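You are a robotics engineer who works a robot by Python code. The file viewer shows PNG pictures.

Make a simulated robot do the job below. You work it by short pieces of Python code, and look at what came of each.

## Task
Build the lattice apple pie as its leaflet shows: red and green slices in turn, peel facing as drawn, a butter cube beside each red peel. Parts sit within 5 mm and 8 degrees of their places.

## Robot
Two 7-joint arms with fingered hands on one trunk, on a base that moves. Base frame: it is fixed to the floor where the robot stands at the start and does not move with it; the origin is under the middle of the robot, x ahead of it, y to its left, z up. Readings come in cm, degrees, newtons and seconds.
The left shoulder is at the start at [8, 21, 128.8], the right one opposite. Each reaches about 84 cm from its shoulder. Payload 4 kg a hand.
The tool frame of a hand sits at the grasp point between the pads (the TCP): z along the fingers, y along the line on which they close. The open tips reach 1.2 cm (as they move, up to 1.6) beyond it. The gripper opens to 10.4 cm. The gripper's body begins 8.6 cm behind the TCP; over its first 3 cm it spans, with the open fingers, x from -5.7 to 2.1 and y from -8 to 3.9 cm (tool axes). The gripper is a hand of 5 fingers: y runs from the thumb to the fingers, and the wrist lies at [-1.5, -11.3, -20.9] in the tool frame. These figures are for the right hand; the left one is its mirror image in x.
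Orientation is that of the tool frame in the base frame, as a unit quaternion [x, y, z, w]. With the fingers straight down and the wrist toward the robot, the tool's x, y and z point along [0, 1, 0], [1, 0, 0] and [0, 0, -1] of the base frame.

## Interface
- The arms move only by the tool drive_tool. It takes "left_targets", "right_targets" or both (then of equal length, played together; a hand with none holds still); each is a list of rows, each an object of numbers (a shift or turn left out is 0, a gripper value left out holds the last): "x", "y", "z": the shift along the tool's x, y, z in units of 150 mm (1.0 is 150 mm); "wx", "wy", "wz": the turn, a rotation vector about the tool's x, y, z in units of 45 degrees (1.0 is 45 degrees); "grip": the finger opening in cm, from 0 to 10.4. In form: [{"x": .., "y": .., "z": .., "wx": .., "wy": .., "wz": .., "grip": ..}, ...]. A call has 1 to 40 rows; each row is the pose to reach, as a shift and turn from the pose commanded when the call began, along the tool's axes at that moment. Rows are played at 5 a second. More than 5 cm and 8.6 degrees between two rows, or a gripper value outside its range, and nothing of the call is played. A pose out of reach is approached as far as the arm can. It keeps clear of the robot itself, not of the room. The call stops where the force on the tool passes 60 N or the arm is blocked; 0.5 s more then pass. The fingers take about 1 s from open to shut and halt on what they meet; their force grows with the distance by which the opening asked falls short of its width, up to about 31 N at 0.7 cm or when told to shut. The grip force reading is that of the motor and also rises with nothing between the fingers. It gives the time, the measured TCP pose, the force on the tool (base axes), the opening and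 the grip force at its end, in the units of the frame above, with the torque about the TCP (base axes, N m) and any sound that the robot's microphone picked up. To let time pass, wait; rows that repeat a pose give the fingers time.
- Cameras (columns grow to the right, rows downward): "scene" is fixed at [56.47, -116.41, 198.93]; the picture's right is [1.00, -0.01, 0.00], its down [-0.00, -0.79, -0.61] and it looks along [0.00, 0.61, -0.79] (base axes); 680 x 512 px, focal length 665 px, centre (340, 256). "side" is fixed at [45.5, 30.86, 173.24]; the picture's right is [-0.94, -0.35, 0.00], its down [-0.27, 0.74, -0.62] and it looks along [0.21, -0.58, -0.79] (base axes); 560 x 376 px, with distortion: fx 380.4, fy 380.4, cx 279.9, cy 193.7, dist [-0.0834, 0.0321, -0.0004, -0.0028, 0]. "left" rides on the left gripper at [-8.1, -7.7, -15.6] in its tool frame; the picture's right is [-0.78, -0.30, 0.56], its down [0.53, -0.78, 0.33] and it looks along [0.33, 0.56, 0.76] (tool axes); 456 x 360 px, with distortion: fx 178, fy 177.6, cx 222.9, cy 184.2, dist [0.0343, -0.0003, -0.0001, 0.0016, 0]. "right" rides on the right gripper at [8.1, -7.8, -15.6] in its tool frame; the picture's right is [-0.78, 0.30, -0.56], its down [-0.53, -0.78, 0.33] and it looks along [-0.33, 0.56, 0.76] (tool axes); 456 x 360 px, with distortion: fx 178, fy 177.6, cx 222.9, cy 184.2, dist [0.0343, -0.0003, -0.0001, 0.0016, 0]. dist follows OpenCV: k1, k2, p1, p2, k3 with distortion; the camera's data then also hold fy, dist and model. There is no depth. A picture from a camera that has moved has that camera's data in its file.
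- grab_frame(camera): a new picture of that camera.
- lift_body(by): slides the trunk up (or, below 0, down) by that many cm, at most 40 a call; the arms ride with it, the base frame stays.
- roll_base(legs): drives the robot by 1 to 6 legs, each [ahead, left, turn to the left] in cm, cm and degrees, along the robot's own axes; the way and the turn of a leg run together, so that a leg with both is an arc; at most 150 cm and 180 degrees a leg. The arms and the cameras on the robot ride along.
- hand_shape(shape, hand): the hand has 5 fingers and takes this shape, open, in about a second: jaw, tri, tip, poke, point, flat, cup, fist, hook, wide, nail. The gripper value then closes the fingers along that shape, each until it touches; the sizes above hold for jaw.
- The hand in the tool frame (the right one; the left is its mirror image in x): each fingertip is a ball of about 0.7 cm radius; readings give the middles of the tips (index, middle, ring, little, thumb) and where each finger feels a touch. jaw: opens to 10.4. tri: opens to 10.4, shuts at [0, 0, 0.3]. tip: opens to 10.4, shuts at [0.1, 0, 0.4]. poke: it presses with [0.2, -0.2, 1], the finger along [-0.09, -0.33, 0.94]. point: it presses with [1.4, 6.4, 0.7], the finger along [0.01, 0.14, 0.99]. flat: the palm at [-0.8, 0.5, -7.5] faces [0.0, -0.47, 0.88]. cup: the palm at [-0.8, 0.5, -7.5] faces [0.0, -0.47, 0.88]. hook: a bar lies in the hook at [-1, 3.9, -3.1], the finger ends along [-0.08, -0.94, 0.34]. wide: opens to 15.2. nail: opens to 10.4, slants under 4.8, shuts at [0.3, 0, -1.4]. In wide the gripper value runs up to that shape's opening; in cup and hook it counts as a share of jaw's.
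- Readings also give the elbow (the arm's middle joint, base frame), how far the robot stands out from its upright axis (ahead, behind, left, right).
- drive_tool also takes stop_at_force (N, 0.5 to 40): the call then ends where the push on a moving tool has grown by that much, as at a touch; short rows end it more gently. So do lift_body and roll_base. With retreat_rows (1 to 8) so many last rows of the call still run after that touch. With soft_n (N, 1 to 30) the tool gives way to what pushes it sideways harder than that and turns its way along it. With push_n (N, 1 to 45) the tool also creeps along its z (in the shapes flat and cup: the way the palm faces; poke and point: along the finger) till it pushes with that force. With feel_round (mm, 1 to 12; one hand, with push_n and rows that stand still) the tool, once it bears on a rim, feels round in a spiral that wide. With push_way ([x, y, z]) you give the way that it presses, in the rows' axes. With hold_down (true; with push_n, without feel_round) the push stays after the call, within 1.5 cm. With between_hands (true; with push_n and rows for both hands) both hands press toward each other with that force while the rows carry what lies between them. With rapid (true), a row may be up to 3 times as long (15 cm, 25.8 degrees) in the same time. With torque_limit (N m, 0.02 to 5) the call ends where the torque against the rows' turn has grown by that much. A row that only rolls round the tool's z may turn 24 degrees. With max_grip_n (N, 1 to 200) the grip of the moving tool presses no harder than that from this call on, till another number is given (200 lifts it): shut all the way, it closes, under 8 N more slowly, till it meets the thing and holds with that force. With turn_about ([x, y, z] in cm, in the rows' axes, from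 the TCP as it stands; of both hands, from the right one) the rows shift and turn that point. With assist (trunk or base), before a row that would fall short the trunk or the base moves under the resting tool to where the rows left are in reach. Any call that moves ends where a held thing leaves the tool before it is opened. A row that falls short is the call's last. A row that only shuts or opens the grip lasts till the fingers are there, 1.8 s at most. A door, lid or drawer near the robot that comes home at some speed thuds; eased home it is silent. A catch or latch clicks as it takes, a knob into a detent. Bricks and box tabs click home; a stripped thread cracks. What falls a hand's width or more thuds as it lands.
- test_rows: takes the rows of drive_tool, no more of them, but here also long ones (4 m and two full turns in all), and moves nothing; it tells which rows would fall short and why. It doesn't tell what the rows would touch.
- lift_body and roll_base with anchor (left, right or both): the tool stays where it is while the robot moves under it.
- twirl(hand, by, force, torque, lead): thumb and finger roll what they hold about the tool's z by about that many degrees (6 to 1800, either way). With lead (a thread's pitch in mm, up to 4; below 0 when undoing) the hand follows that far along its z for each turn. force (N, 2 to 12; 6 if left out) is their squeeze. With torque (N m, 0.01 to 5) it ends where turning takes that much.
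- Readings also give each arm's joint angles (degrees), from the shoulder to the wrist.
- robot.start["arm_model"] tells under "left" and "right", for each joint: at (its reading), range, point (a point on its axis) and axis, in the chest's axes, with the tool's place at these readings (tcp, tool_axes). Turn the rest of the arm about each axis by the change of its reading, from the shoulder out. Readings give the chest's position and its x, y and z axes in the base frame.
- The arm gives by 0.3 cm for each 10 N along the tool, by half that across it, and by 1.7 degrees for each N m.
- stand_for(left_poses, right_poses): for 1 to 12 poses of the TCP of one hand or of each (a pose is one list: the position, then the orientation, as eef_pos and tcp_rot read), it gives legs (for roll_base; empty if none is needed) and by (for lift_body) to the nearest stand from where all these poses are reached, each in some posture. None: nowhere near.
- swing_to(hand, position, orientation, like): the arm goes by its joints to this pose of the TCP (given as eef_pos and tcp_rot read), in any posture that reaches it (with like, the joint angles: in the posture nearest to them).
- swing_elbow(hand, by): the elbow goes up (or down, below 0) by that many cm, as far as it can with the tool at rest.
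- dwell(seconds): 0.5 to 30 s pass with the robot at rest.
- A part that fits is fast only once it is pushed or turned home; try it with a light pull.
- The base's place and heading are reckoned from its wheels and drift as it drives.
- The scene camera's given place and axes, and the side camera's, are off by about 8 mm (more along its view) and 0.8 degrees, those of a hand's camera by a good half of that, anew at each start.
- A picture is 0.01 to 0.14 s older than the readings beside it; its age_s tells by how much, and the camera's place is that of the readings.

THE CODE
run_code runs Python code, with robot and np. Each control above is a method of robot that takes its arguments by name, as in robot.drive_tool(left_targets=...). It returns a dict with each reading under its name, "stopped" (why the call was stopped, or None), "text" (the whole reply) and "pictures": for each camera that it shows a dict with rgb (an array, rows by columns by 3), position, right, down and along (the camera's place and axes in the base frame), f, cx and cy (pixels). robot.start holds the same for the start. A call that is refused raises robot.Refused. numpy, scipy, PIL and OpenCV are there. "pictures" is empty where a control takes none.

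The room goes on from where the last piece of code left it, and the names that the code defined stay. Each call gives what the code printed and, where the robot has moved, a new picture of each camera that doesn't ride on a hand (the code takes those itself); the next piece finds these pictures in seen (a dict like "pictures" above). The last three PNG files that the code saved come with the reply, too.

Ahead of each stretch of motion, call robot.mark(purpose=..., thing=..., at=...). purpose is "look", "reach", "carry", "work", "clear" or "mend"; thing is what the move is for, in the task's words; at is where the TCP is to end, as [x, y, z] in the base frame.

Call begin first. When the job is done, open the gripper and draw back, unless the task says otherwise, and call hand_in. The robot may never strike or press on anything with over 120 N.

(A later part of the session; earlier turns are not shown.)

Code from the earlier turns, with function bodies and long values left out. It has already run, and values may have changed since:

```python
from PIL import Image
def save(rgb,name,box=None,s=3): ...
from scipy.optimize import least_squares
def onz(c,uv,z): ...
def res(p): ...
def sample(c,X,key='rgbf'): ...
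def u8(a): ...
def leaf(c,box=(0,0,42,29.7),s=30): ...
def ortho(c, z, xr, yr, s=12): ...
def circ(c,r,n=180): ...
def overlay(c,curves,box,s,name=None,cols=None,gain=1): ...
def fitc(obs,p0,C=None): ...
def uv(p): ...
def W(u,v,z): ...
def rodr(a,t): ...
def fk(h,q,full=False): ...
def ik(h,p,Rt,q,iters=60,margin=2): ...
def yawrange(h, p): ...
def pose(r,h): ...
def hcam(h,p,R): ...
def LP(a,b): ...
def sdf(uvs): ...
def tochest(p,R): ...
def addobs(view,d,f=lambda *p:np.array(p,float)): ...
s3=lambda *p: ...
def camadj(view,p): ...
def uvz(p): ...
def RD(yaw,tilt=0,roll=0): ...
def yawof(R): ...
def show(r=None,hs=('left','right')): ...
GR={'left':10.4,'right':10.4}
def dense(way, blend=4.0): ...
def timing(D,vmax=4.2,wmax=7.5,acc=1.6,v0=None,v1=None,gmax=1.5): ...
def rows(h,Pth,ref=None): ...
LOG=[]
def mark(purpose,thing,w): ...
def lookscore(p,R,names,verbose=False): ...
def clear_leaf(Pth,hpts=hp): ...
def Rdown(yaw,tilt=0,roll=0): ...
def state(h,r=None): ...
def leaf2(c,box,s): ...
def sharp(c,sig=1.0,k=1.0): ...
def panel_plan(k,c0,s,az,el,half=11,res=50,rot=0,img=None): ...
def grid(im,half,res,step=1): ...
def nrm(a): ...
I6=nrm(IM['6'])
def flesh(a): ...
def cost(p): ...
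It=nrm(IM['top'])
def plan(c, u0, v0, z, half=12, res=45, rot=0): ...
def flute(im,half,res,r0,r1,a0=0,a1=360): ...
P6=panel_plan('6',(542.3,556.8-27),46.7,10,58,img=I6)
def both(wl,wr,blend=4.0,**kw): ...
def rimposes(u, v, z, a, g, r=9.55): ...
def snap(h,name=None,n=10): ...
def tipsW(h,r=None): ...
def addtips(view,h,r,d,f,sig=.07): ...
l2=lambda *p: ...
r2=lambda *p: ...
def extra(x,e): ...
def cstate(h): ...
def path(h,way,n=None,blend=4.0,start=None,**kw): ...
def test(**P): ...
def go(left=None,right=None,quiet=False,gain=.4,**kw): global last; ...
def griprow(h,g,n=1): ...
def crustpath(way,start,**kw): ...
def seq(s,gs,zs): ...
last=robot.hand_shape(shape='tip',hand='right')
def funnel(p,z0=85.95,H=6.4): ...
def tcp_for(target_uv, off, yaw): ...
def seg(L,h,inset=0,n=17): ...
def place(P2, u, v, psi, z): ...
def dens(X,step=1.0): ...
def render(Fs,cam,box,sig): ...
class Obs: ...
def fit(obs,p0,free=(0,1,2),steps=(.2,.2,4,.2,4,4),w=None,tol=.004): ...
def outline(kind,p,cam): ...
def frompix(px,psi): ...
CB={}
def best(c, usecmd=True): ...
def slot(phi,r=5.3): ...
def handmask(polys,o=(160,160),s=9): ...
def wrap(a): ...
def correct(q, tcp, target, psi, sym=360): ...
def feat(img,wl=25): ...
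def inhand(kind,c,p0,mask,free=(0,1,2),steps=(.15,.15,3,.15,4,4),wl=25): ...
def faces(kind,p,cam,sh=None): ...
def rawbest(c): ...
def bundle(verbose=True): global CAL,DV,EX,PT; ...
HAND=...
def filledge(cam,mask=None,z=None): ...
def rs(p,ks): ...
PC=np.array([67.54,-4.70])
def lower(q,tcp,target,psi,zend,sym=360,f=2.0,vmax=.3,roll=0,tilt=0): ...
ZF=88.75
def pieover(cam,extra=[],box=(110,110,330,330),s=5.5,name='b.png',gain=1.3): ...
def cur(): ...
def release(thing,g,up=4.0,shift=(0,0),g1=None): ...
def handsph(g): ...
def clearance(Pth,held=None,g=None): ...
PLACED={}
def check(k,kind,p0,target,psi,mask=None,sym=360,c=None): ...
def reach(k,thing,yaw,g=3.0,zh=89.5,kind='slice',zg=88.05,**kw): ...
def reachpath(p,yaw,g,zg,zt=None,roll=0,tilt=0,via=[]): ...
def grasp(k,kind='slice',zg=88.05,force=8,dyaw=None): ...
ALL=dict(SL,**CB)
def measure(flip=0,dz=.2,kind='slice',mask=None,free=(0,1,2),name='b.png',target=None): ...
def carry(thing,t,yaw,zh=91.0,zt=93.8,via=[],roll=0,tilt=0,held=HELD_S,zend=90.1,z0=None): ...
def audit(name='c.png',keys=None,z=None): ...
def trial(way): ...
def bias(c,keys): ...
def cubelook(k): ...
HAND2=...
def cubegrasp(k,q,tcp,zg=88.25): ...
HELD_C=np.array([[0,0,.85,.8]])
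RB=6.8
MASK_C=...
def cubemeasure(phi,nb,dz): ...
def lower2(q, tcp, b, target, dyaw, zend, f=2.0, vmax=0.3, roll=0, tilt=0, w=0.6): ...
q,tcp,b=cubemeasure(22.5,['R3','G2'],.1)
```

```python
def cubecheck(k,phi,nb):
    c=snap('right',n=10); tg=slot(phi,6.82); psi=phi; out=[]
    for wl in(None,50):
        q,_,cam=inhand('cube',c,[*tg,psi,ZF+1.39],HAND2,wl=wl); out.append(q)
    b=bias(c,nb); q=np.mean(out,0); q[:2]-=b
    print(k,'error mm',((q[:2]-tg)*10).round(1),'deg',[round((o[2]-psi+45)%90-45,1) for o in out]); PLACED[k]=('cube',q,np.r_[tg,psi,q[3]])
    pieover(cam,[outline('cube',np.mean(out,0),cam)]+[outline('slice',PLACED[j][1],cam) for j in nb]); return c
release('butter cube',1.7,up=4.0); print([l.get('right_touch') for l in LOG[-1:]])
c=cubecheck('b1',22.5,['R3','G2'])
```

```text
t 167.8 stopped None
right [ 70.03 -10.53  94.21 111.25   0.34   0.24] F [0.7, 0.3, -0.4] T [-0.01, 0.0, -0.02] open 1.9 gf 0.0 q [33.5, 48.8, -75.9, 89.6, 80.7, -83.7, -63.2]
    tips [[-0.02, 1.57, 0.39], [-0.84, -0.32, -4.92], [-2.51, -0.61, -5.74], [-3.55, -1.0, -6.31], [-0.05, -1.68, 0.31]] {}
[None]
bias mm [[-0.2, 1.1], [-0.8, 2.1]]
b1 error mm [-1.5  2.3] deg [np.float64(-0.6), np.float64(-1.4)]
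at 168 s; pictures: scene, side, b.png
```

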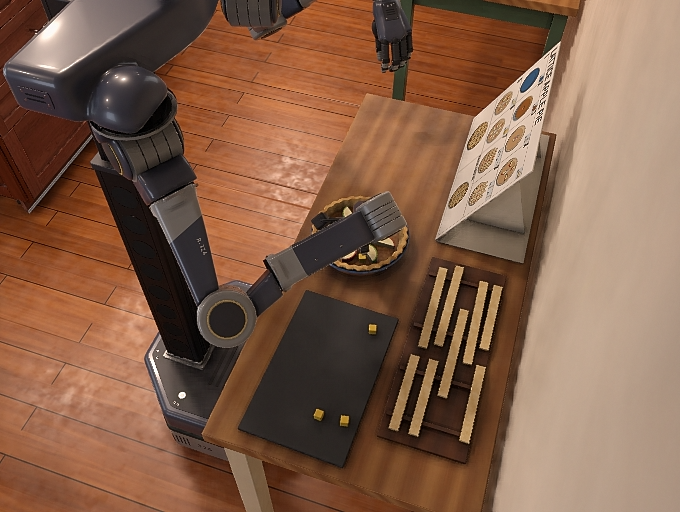

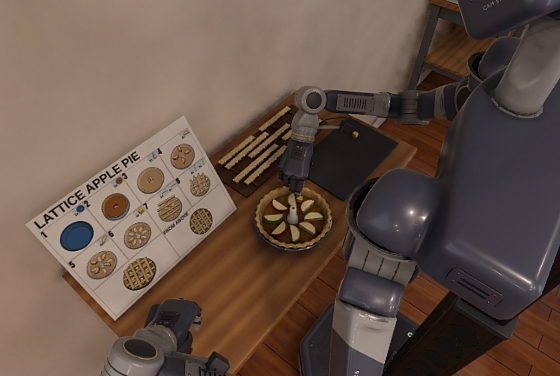

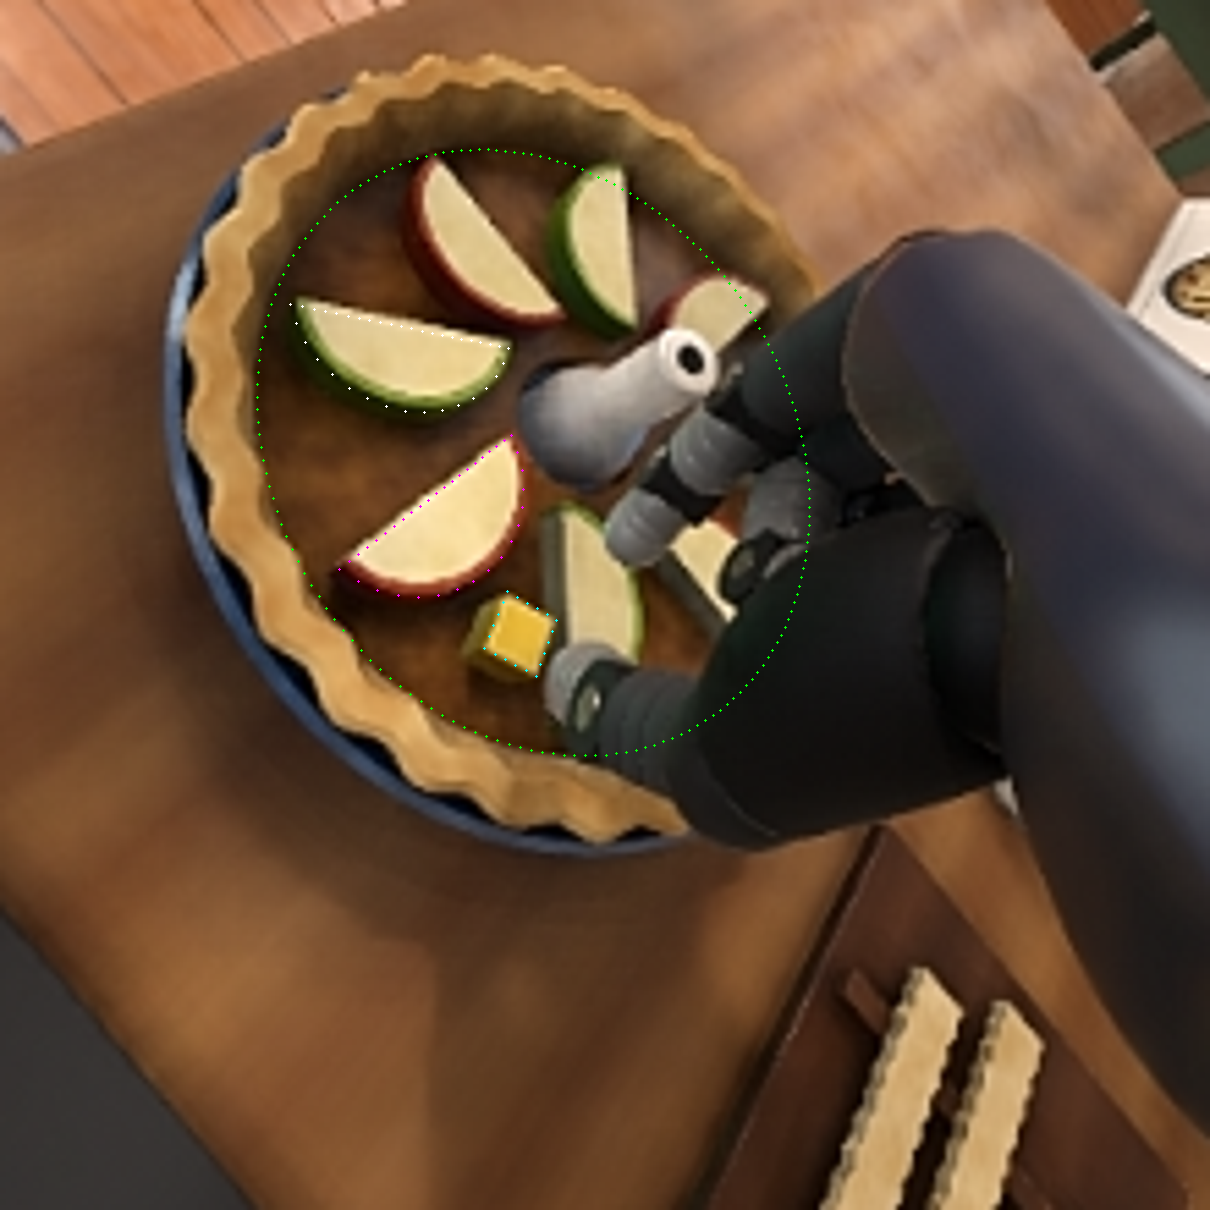

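```python
audit(keys=['b1','R3','G3'],z=ZF+1.39)
for k in('R1','G1'): print(k,bias(c,[k]))
cam=best(c)[2]; E1=filledge(cam,HAND); s=least_squares(lambda p:np.linalg.norm(onz(cam,E1,88.84)[:,:2]-W(p[0],p[1],0)[:2],axis=1)-8.41,PC,loss='cauchy',f_scale=.07); print(s.x-PC,len(E1))
```

```text
b1 hand [-1.5  2.3 -1. ] scene [-1.8  2.3 -2. ] side [-1.8  2.   1.6]
R3 hand [-1.5 -0.5 -2.5] scene [ 0.  -1.  -5.3] side [-1.2 -0.4 -1.8]
G3 hand [-1.  -0.6  2.5] scene [-1.2 -1.2  0.7] side [-4.1  2.4  0.9]
bias mm [[-0.5, 2.4]]
R1 [-0.05  0.24]
bias mm [[-0.4, 1.8]]
G1 [-0.04  0.18]
[-0.17  0.23] 30
at 168 s; pictures: c.png
```

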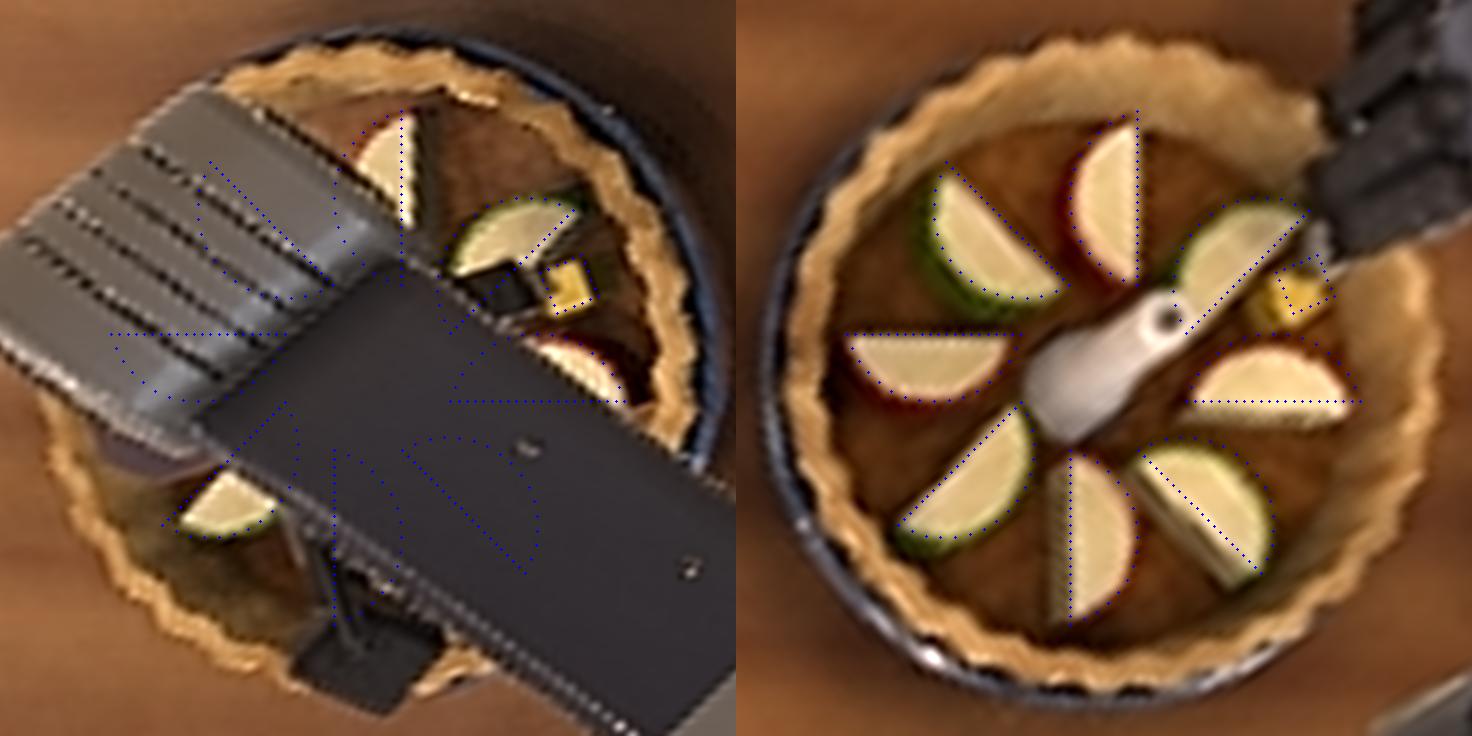

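```python
PLACED['b1']=('cube',PLACED['b1'][2]+np.array([-.17,.22,-.5,0]),PLACED['b1'][2])
def cubegrasp(k,q,tcp,zg=88.25,yb=-.06):
    s=cur(); tg=.6*q[:2]+.4*ALL[k][:2]; psi=q[2]+.25*((ALL[k][2]-q[2]+45)%90-45); a=np.radians(s[3]); tg=tg+yb*np.array([np.cos(a),np.sin(a)])
    ref=.6*tcp[:3]+.4*s[:3]; end=s.copy(); end[:3]+=np.r_[tg,zg]-ref; end[3]+=(psi-s[3]+45)%90-45
    mid=end.copy(); mid[2]=s[2]+(end[2]-s[2])*.55; g=GR['right']
    go(right=np.array([np.r_[mid,g],np.r_[end,g],np.r_[end,g],np.r_[end,0]]),max_grip_n=5)
reach('b2','butter cube',CB['b2'][2]+90,g=2.4,zh=89.9,zg=88.25)
q,tcp=cubelook('b2')
if np.linalg.norm(q[:2]-ALL['b2'][:2])<.35: cubegrasp('b2',q,tcp)
```

```text
rows 7 clearance [4.15 2.02]
t 169.7 stopped None
right [ 76.69 -25.44  89.86 104.49  -0.34   0.01] F [0.4, -0.1, 0.0] T [-0.02, -0.03, 0.02] open 2.48 gf 0.1 q [47.1, 49.9, -72.8, 72.2, 84.2, -88.4, -86.5]
    tips [[-0.04, 1.88, 0.41], [-0.77, -0.25, -4.71], [-2.48, -0.67, -5.5], [-3.6, -0.88, -6.2], [-0.01, -2.07, 0.3]] {}
seen [array([ 76.71, -25.35,  12.9 ,  88.1 ]), array([ 76.72, -25.33,  13.32,  88.1 ])] known [ 76.75 -25.34  14.13  88.1 ] tcp [ 76.72 -25.44  89.86 104.5 ]
t 171.8 stopped None
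right [ 76.74 -25.4   88.29 103.46  -0.34   0.02] F [0.0, -0.8, -0.3] T [-0.02, 0.0, 0.01] open 1.06 gf 4.8 q [47.5, 49.0, -74.4, 70.7, 83.9, -86.0, -87.4]
    tips [[0.08, 1.26, 0.43], [-0.81, -0.32, -5.08], [-2.47, -0.69, -5.9], [-3.49, -0.81, -6.51], [0.02, -1.33, 0.26]] {'right_touch': [[0.04, 0.78, 0.42], None, None, None, [0.07, -0.58, 0.39]]}
at 172 s; pictures: scene, side, a.png
```

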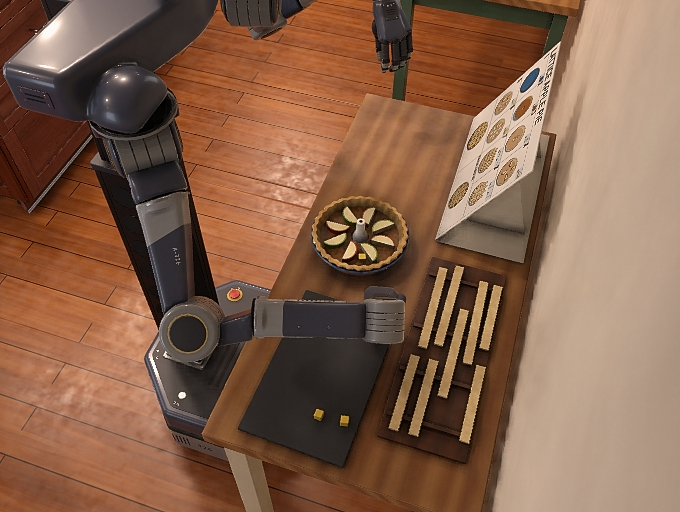

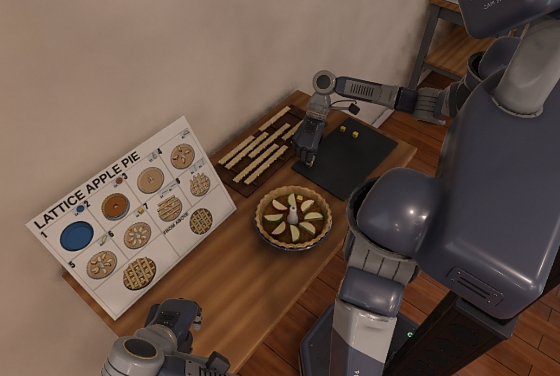

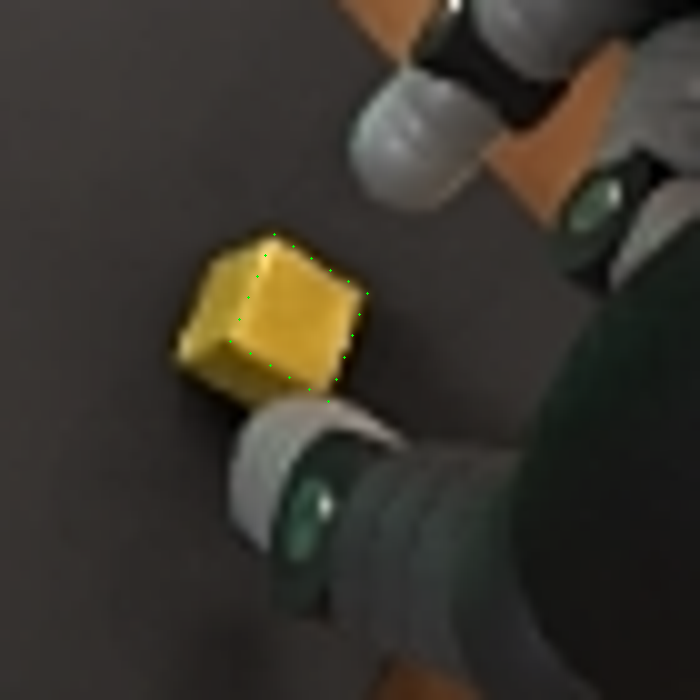

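```python
import inspect
print(cur())
print(PLACED)
print(HELD_C)
```

```text
[ 76.74 -25.38  88.27 103.4   -0.22   0.01]
{'R3': ('slice', array([ 67.39, -10.05,  -2.5 ,  89.87]), array([ 67.54, -10.  ,   0.  ,  89.87])), 'R4': ('slice', array([72.84, -4.74, 90.2 , 89.87]), array([72.84, -4.7 , 90.  , 89.87])), 'R2': ('slice', array([ 67.57,   0.63, 179.5 ,  89.87]), array([ 67.54,   0.6 , 180.  ,  89.87])), 'R1': ('slice', array([ 62.38,  -4.85, 271.7 ,  89.87]), array([ 62.24,  -4.7 , 270.  ,  89.87])), 'G3': ('slice', array([71.19, -8.51, 47.5 , 89.87]), array([71.29, -8.45, 45.  , 89.87])), 'G4': ('slice', array([ 71.22,  -0.95, 135.1 ,  89.87]), array([ 71.29,  -0.95, 135.  ,  89.87])), 'G1': ('slice', array([ 63.9 ,  -0.91, 227.7 ,  89.87]), array([ 63.79,  -0.95, 225.  ,  89.87])), 'G2': ('slice', array([ 63.66,  -8.4 , 316.7 ,  89.87]), array([ 63.79,  -8.45, 315.  ,  89.87])), 'b1': ('cube', array([ 69.98, -10.78,  22.  ,  90.14]), array([ 70.15, -11.  ,  22.5 ,  90.14]))}
[[0.   0.   0.85 0.8 ]]
at 172 s; pictures: none, as the robot has not moved
```

```python
t=slot(202.5,6.75)
carry('butter cube',t,112.5,zt=96.8,z0=94.5,zh=91.8,held=HELD_C,zend=90.3)
q,tcp,b=cubemeasure(202.5,['R2','G1'],.1)
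print(b)
```

```text
rows 12 clearance [0.95 0.47]
t 174.6 stopped None
right [ 65.18   1.8   91.9  112.28  -0.11  -0.12] F [1.1, -0.9, 0.2] T [0.0, 0.0, 0.02] open 1.06 gf 5.0 q [13.3, 47.2, -77.7, 86.2, 73.7, -71.0, -49.9]
    tips [[0.08, 1.26, 0.43], [-0.88, -0.28, -5.72], [-2.46, -0.57, -6.26], [-3.56, -0.68, -6.88], [0.02, -1.33, 0.26]] {'right_touch': [[0.12, 0.75, 0.38], None, None, None, [0.03, -0.57, 0.29]]}
in hand [ 65.11   1.95 109.77  91.7 ] [ 65.07   2.09 122.74  91.7 ] tcp [ 65.14   1.8   91.8  112.26] cmd [ 65.04   1.64  91.84 112.41  -0.04  -0.05] off (tool x,y) [-0.03  0.22] 4.0
bias mm [[0.0, 0.0], [-0.0, -0.0]]
[-0. -0.]
at 175 s; pictures: scene, side, b.png
```

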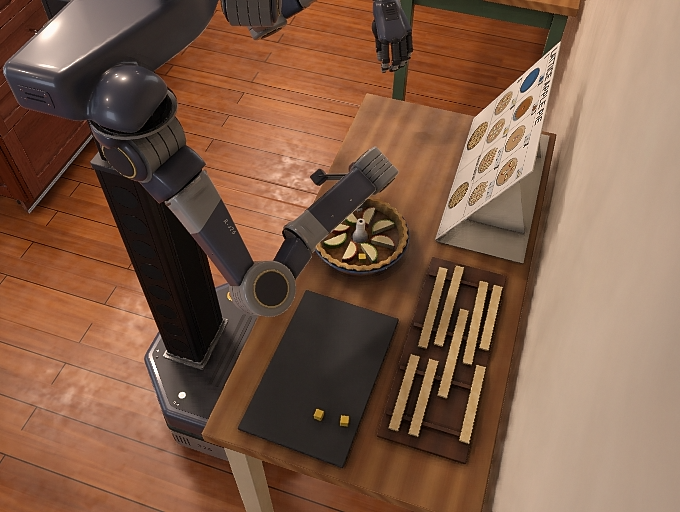

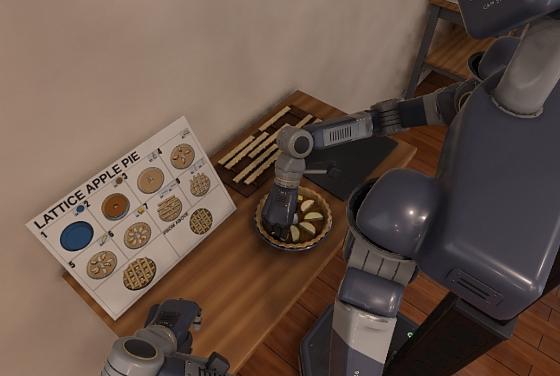

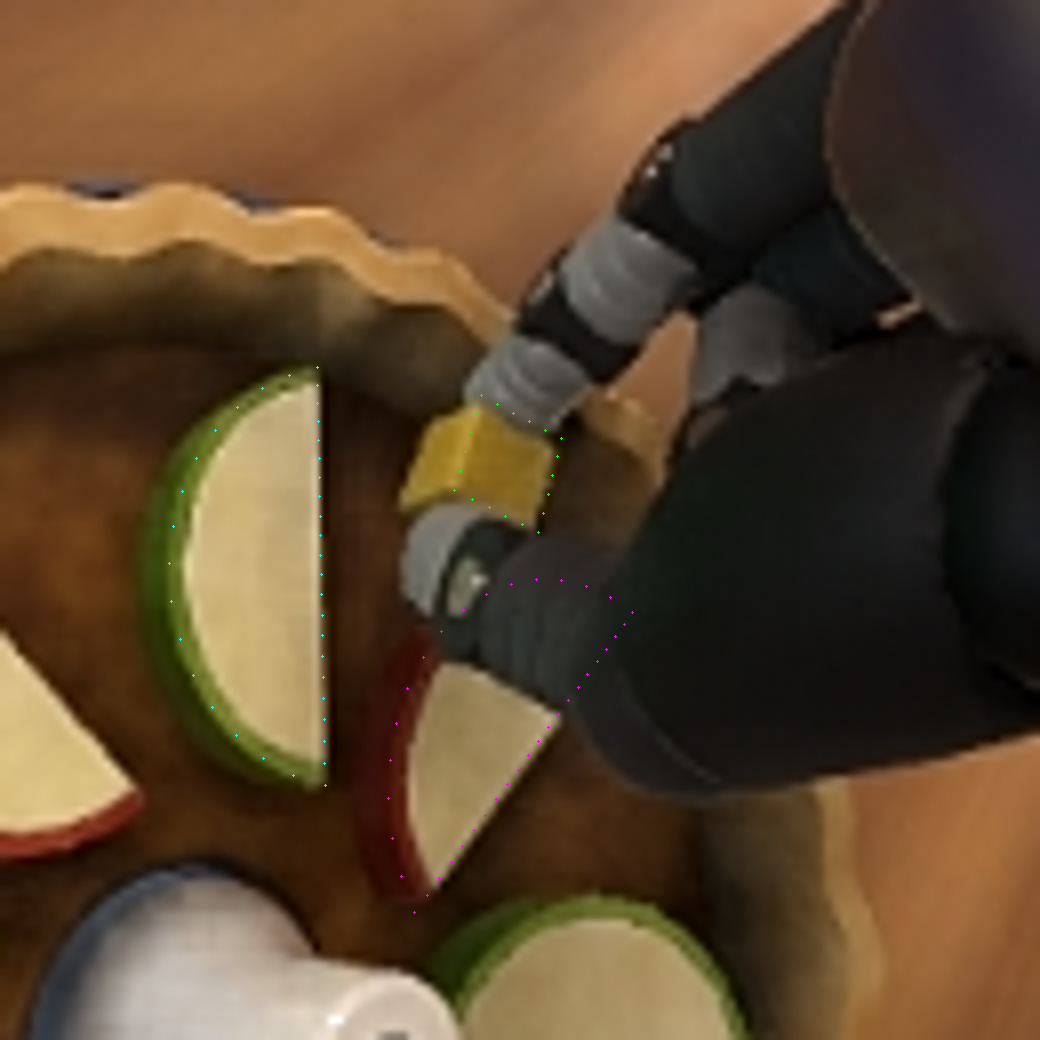

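```python
a=np.radians(tcp[3]); q2=q.copy(); q2[:2]=tcp[:2]+.12*np.array([np.cos(a),np.sin(a)])-.03*np.array([-np.sin(a),np.cos(a)])
r=lower2(q2,tcp,b,slot(202.5,6.8),0.1,89.9)
q,tcp,b=cubemeasure(202.5,['R2','G1'],.1)
print(slot(202.5,6.8))
```

```text
correction [-0.15 -0.28] 0.1
t 176.3 stopped stopped in row 6 (right hand): the force on the tool changed by as much as was asked; the commanded pose now lies on the row's line, as far along as the tool got
right [ 64.95   1.39  90.49 112.17  -0.22  -0.24] F [-0.8, -1.2, 0.4] T [0.06, 0.03, 0.0] open 1.02 gf 4.9 q [14.2, 45.6, -78.6, 85.7, 72.8, -70.2, -51.4]
    tips [[0.11, 1.17, 0.41], [-0.88, -0.28, -5.72], [-2.46, -0.57, -6.26], [-3.56, -0.68, -6.88], [0.04, -1.29, 0.36]] {'right_touch': [[0.13, 1.04, 0.34], None, None, None, [-0.06, -0.72, 0.3]]}
in hand [ 64.9    1.41 110.83  90.43] [ 64.88   1.46 109.64  90.43] tcp [ 64.94   1.37  90.53 112.24] cmd [ 64.95   1.39  90.49 112.17  -0.22  -0.24] off (tool x,y) [0.01 0.08] -2.0
bias mm [[0.0, 0.0], [-0.1, -1.2]]
[64.94  1.58]
at 176 s; pictures: scene, side, b.png
```

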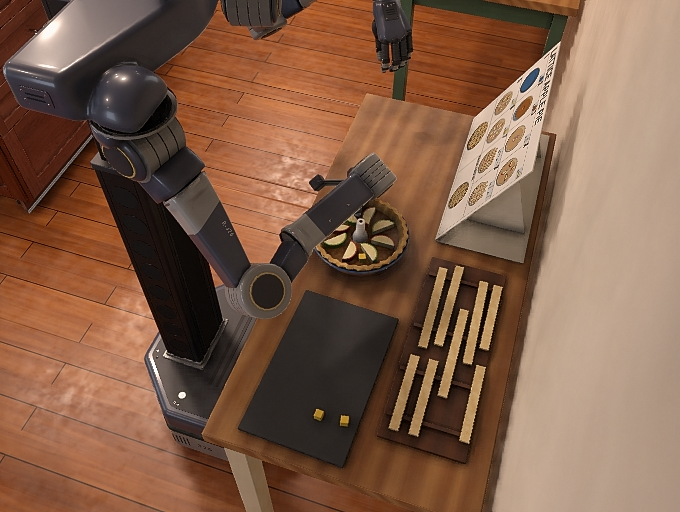

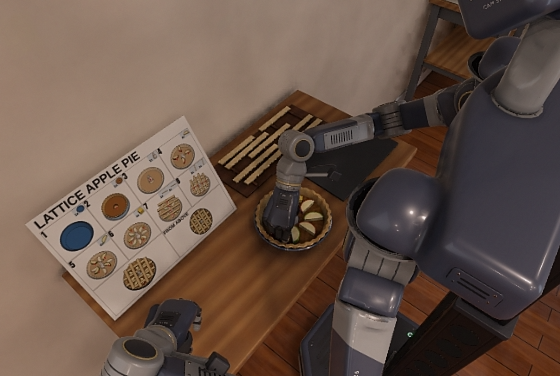

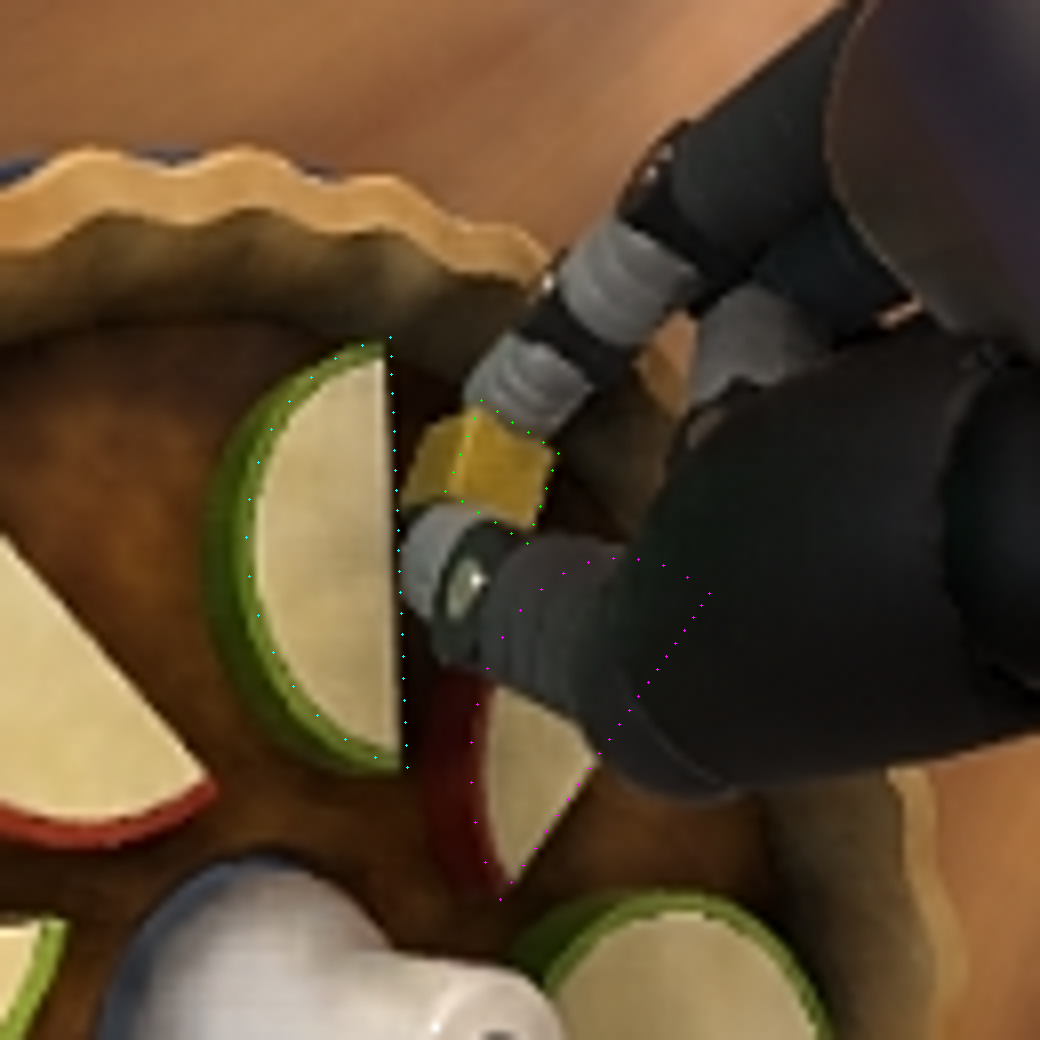

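```python
s=cur(); e=s.copy(); e[2]=90.27; e[1]+=.06; e[0]+=0.0; e[3]=112.5; e[4:6]=0
r=go(right=np.array([np.r_[e,0]]))
c=snap('right',n=6)
r=release('butter cube',1.7,up=4.5)
c=cubecheck('b2',202.5,['R2','G1','R1'])
```

```text
t 176.8 stopped None
right [ 64.82   1.36  90.44 112.74   0.23  -0.11] F [-0.2, -1.3, 3.0] T [0.0, 0.05, -0.01] open 1.01 gf 5.6 q [13.6, 46.0, -78.5, 85.2, 72.9, -70.5, -51.6]
    tips [[0.11, 1.17, 0.41], [-0.88, -0.28, -5.72], [-2.46, -0.57, -6.26], [-3.56, -0.68, -6.88], [0.04, -1.29, 0.36]] {'right_touch': [[0.11, 1.24, 0.19], None, None, None, [-0.07, -0.64, 0.36]]}
t 179.1 stopped None
right [ 65.12   1.41  94.9  112.74   0.23  -0.11] F [-0.4, -0.1, -0.3] T [0.02, 0.01, 0.01] open 1.51 gf 0.0 q [12.6, 49.8, -75.1, 89.4, 74.9, -74.9, -46.6]
    tips [[0.01, 1.62, 0.52], [-0.88, -0.34, -5.12], [-2.44, -0.75, -5.81], [-3.66, -0.85, -6.31], [0.0, -1.63, 0.18]] {}
bias mm [[-0.8, 2.0], [-0.2, 0.4], [0.2, 1.4]]
b2 error mm [ 1.1 -3.7] deg [np.float64(1.9), np.float64(2.8)]
at 179 s; pictures: scene, side, b.png
```

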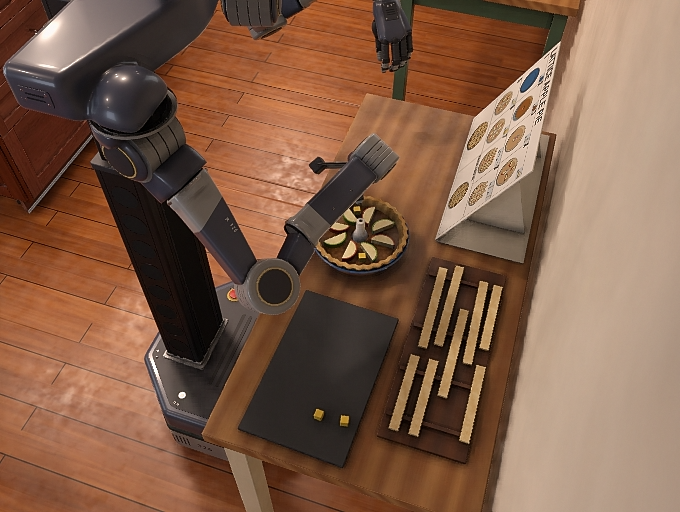

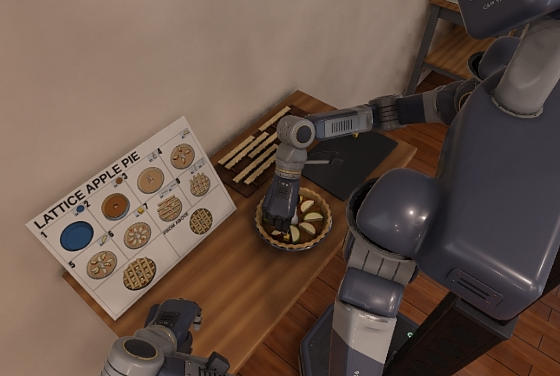

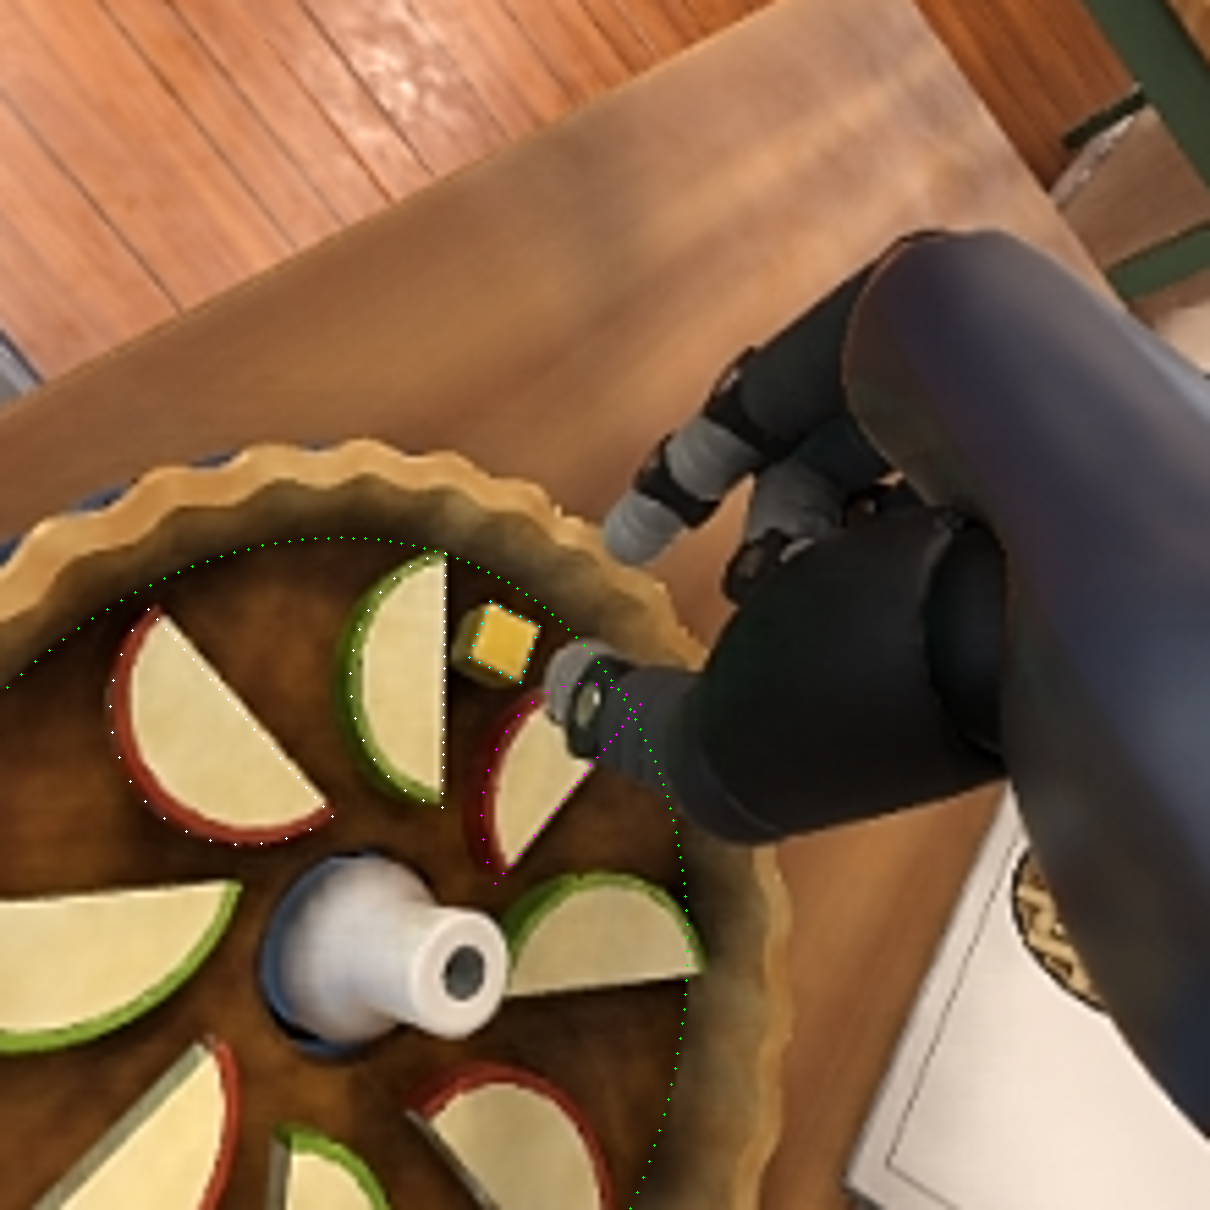

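```python
audit(keys=['b1','b2','R2','G1','R1','R3','G3'])
```

```text
b1 hand [-1.7  2.2 -0.5] scene [-2.5  3.9  2.8] side [ 0.7  1.4 -3.1]
b2 hand [ 1.1 -3.7  2.4] scene [ 0.1 -3.1  3.7] side [ 1.  -2.5  4.9]
R2 hand [ 0.3  0.3 -0.5] scene [-0.9  1.5 -1.4] side [-0.6  2.9 -1.6]
G1 hand [1.1 0.4 2.7] scene [ 7.7 -4.5 10.5] side [0.4 1.  2.4]
R1 hand [ 1.4 -1.5  1.7] scene [ 1.  -0.9  4.2] side [ 1.4 -1.   2.3]
R3 hand [-1.5 -0.5 -2.5] scene [-2.3  0.6 -2.5] side [-2.2 -0.2 -3.8]
G3 hand [-1.  -0.6  2.5] scene [-2.   0.3  2.6] side [-4.5  3.4 -0.8]
at 179 s; pictures: c.png
```

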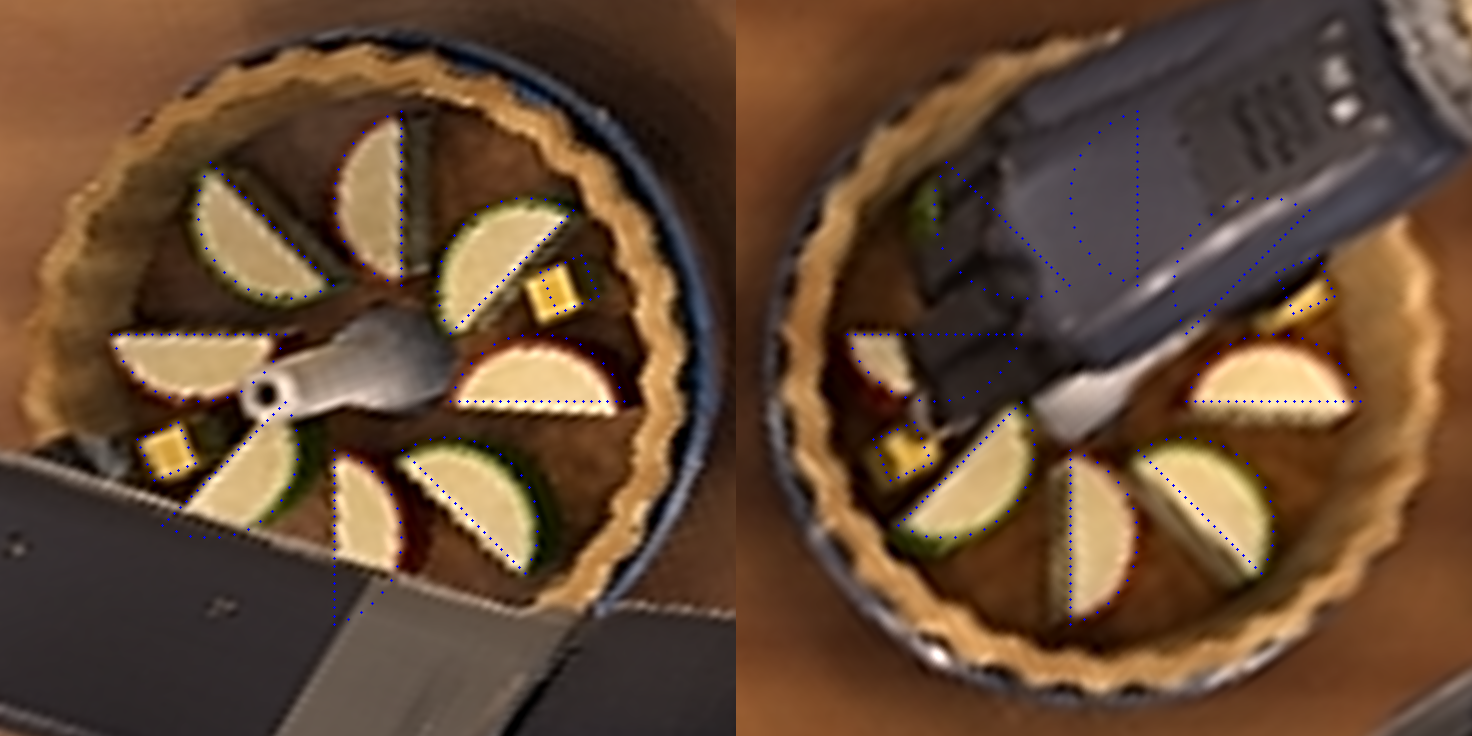

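```python
import os
Image.fromarray(u8(I6)).save('a.png'); Image.fromarray(u8(P6)).save('b.png'); Image.fromarray(u8(It)).save('c.png')
```

```text
at 179 s; pictures: a.png, b.png, c.png
```

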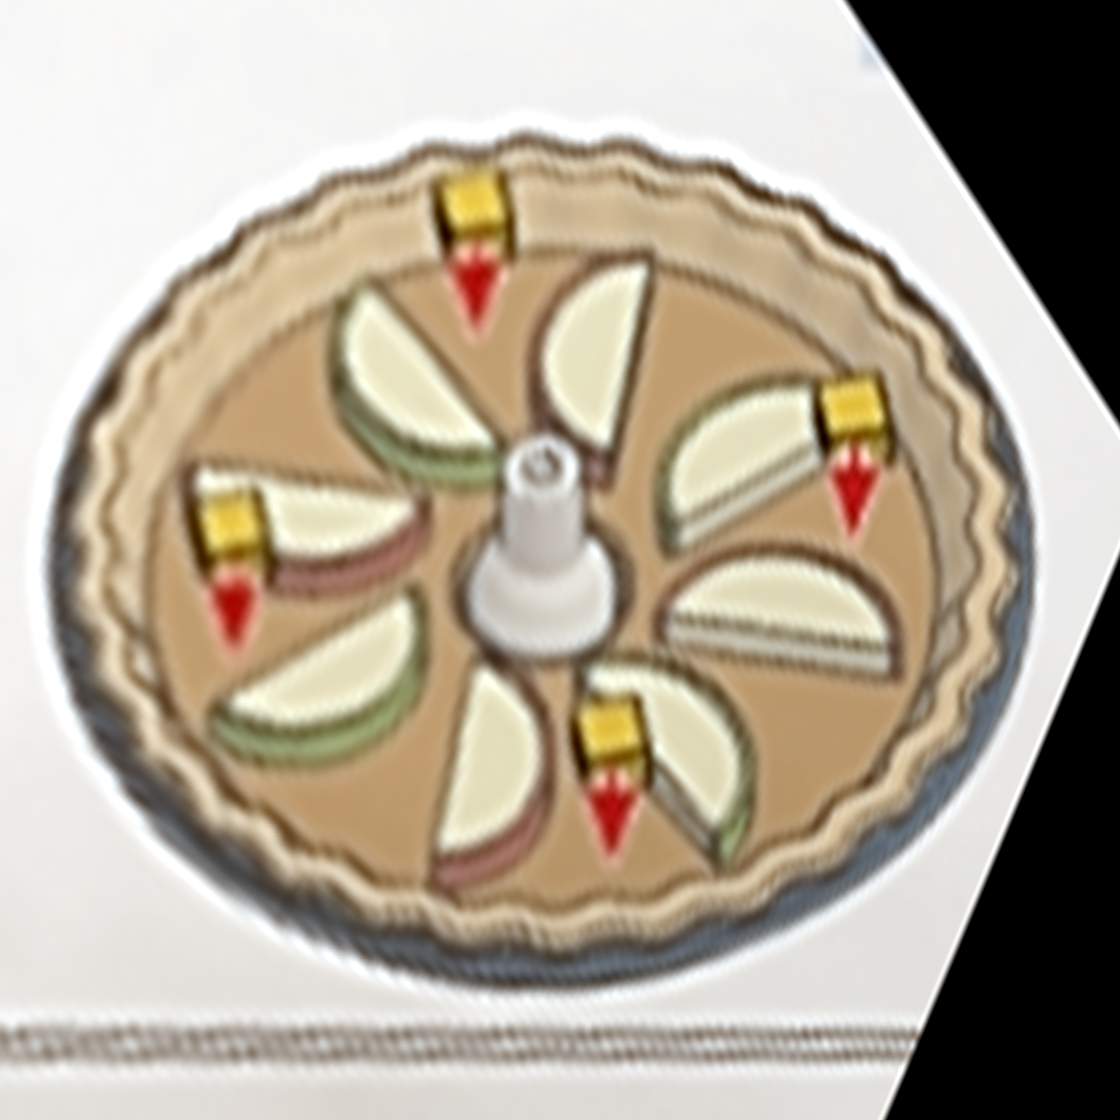

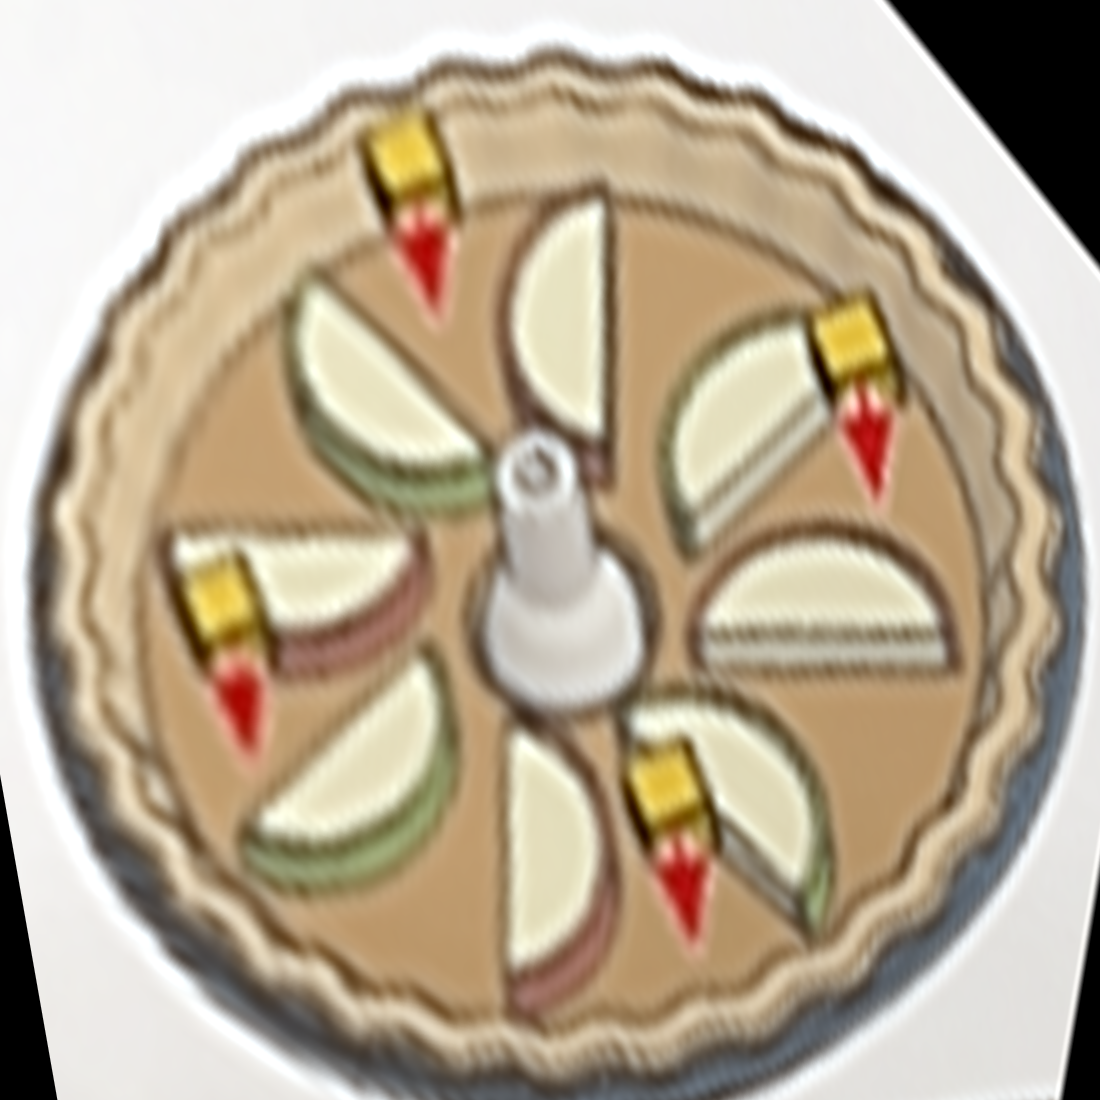

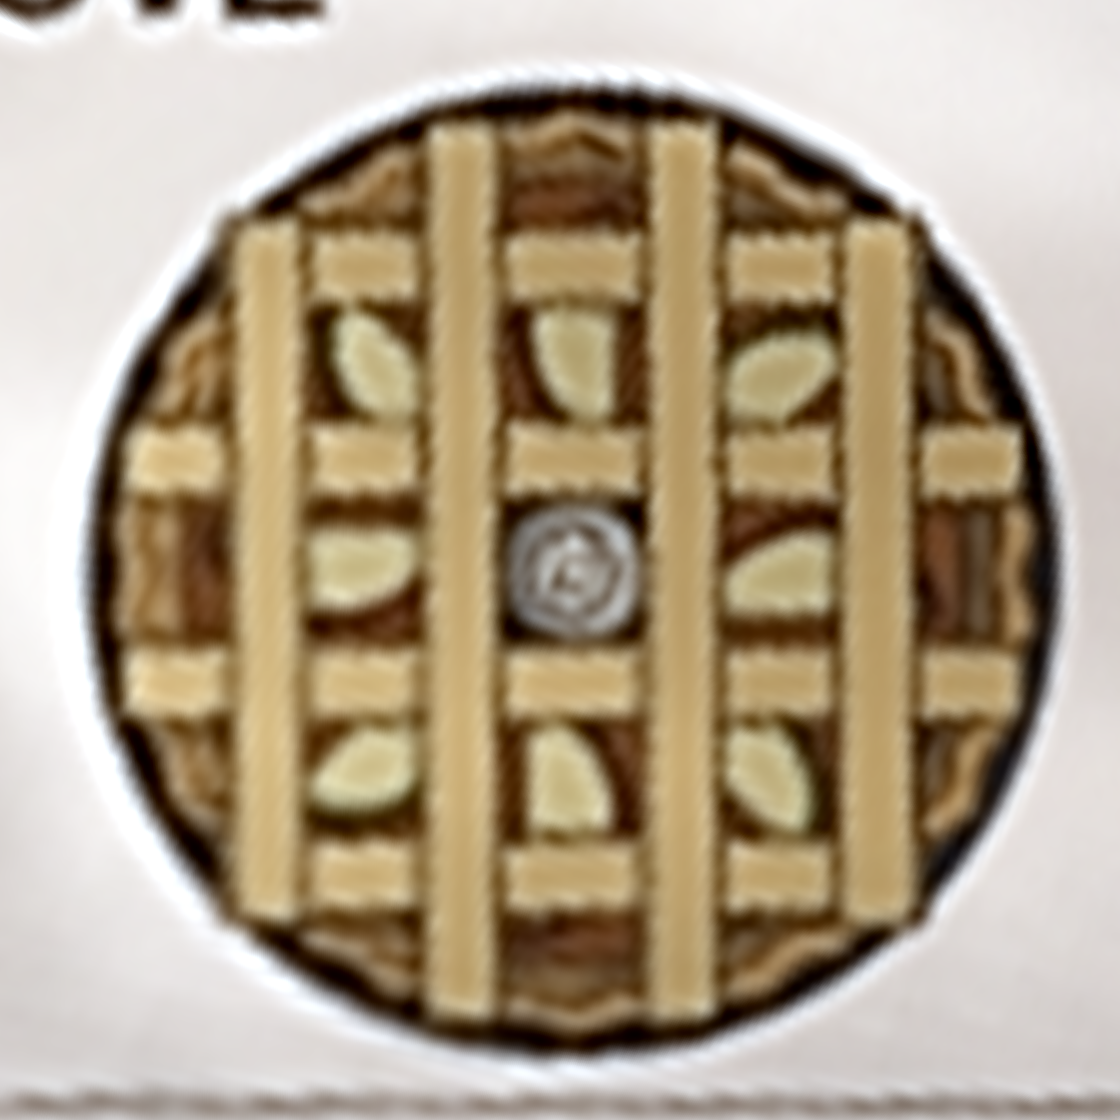

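```python
def hd(a): a=np.radians(a); return np.array([np.cos(a),np.sin(a)])
qc=PLACED['b2'][1]; d=hd(112.5)
t=qc[:2]-d*1.55+d*3.8
Pth=path('right',[[*(t-d*.8),94.2,112.5,0,0,4.8],[*t,91.9,112.5,0,0,6.0]],blend=1.5)
print(Pth.round(2),clearance(Pth)); tr=test(right=Pth)
mark('mend','butter cube',[*t,90.1]); r=go(right=np.vstack([Pth,Pth[-1:]]))
c=snap('right',n=10); p,R,cam=best(c); print(uvz(p))
overlay(cam,[outline('cube',qc,cam)]+[outline('slice',PLACED[k][1],cam) for k in('R2','G1','R1')],(130,170,290,330),7,'b.png',gain=1.4)
```

```text
[[ 64.84   1.75  94.67 112.61   0.11  -0.05   2.59]
 [ 64.54   2.45  94.11 112.53   0.02  -0.01   4.39]
 [ 64.28   3.06  92.68 112.5    0.     0.     5.59]
 [ 64.18   3.31  91.9  112.5    0.     0.     6.  ]] [2.17 1.67]
every row is in reach
t 180.5 stopped None
right [ 64.16   3.39  91.88 112.86  -0.     0.  ] F [-0.1, 0.2, -0.2] T [-0.01, 0.0, 0.0] open 5.72 gf 0.0 q [9.5, 47.0, -76.2, 85.7, 72.5, -71.0, -47.9]
    tips [[-0.04, 3.73, 0.45], [-0.96, -0.36, -4.71], [-2.46, -0.69, -5.58], [-3.69, -0.74, -6.14], [0.07, -3.8, 0.27]] {}
[64.14  3.38 91.93]
at 180 s; pictures: scene, side, b.png
```

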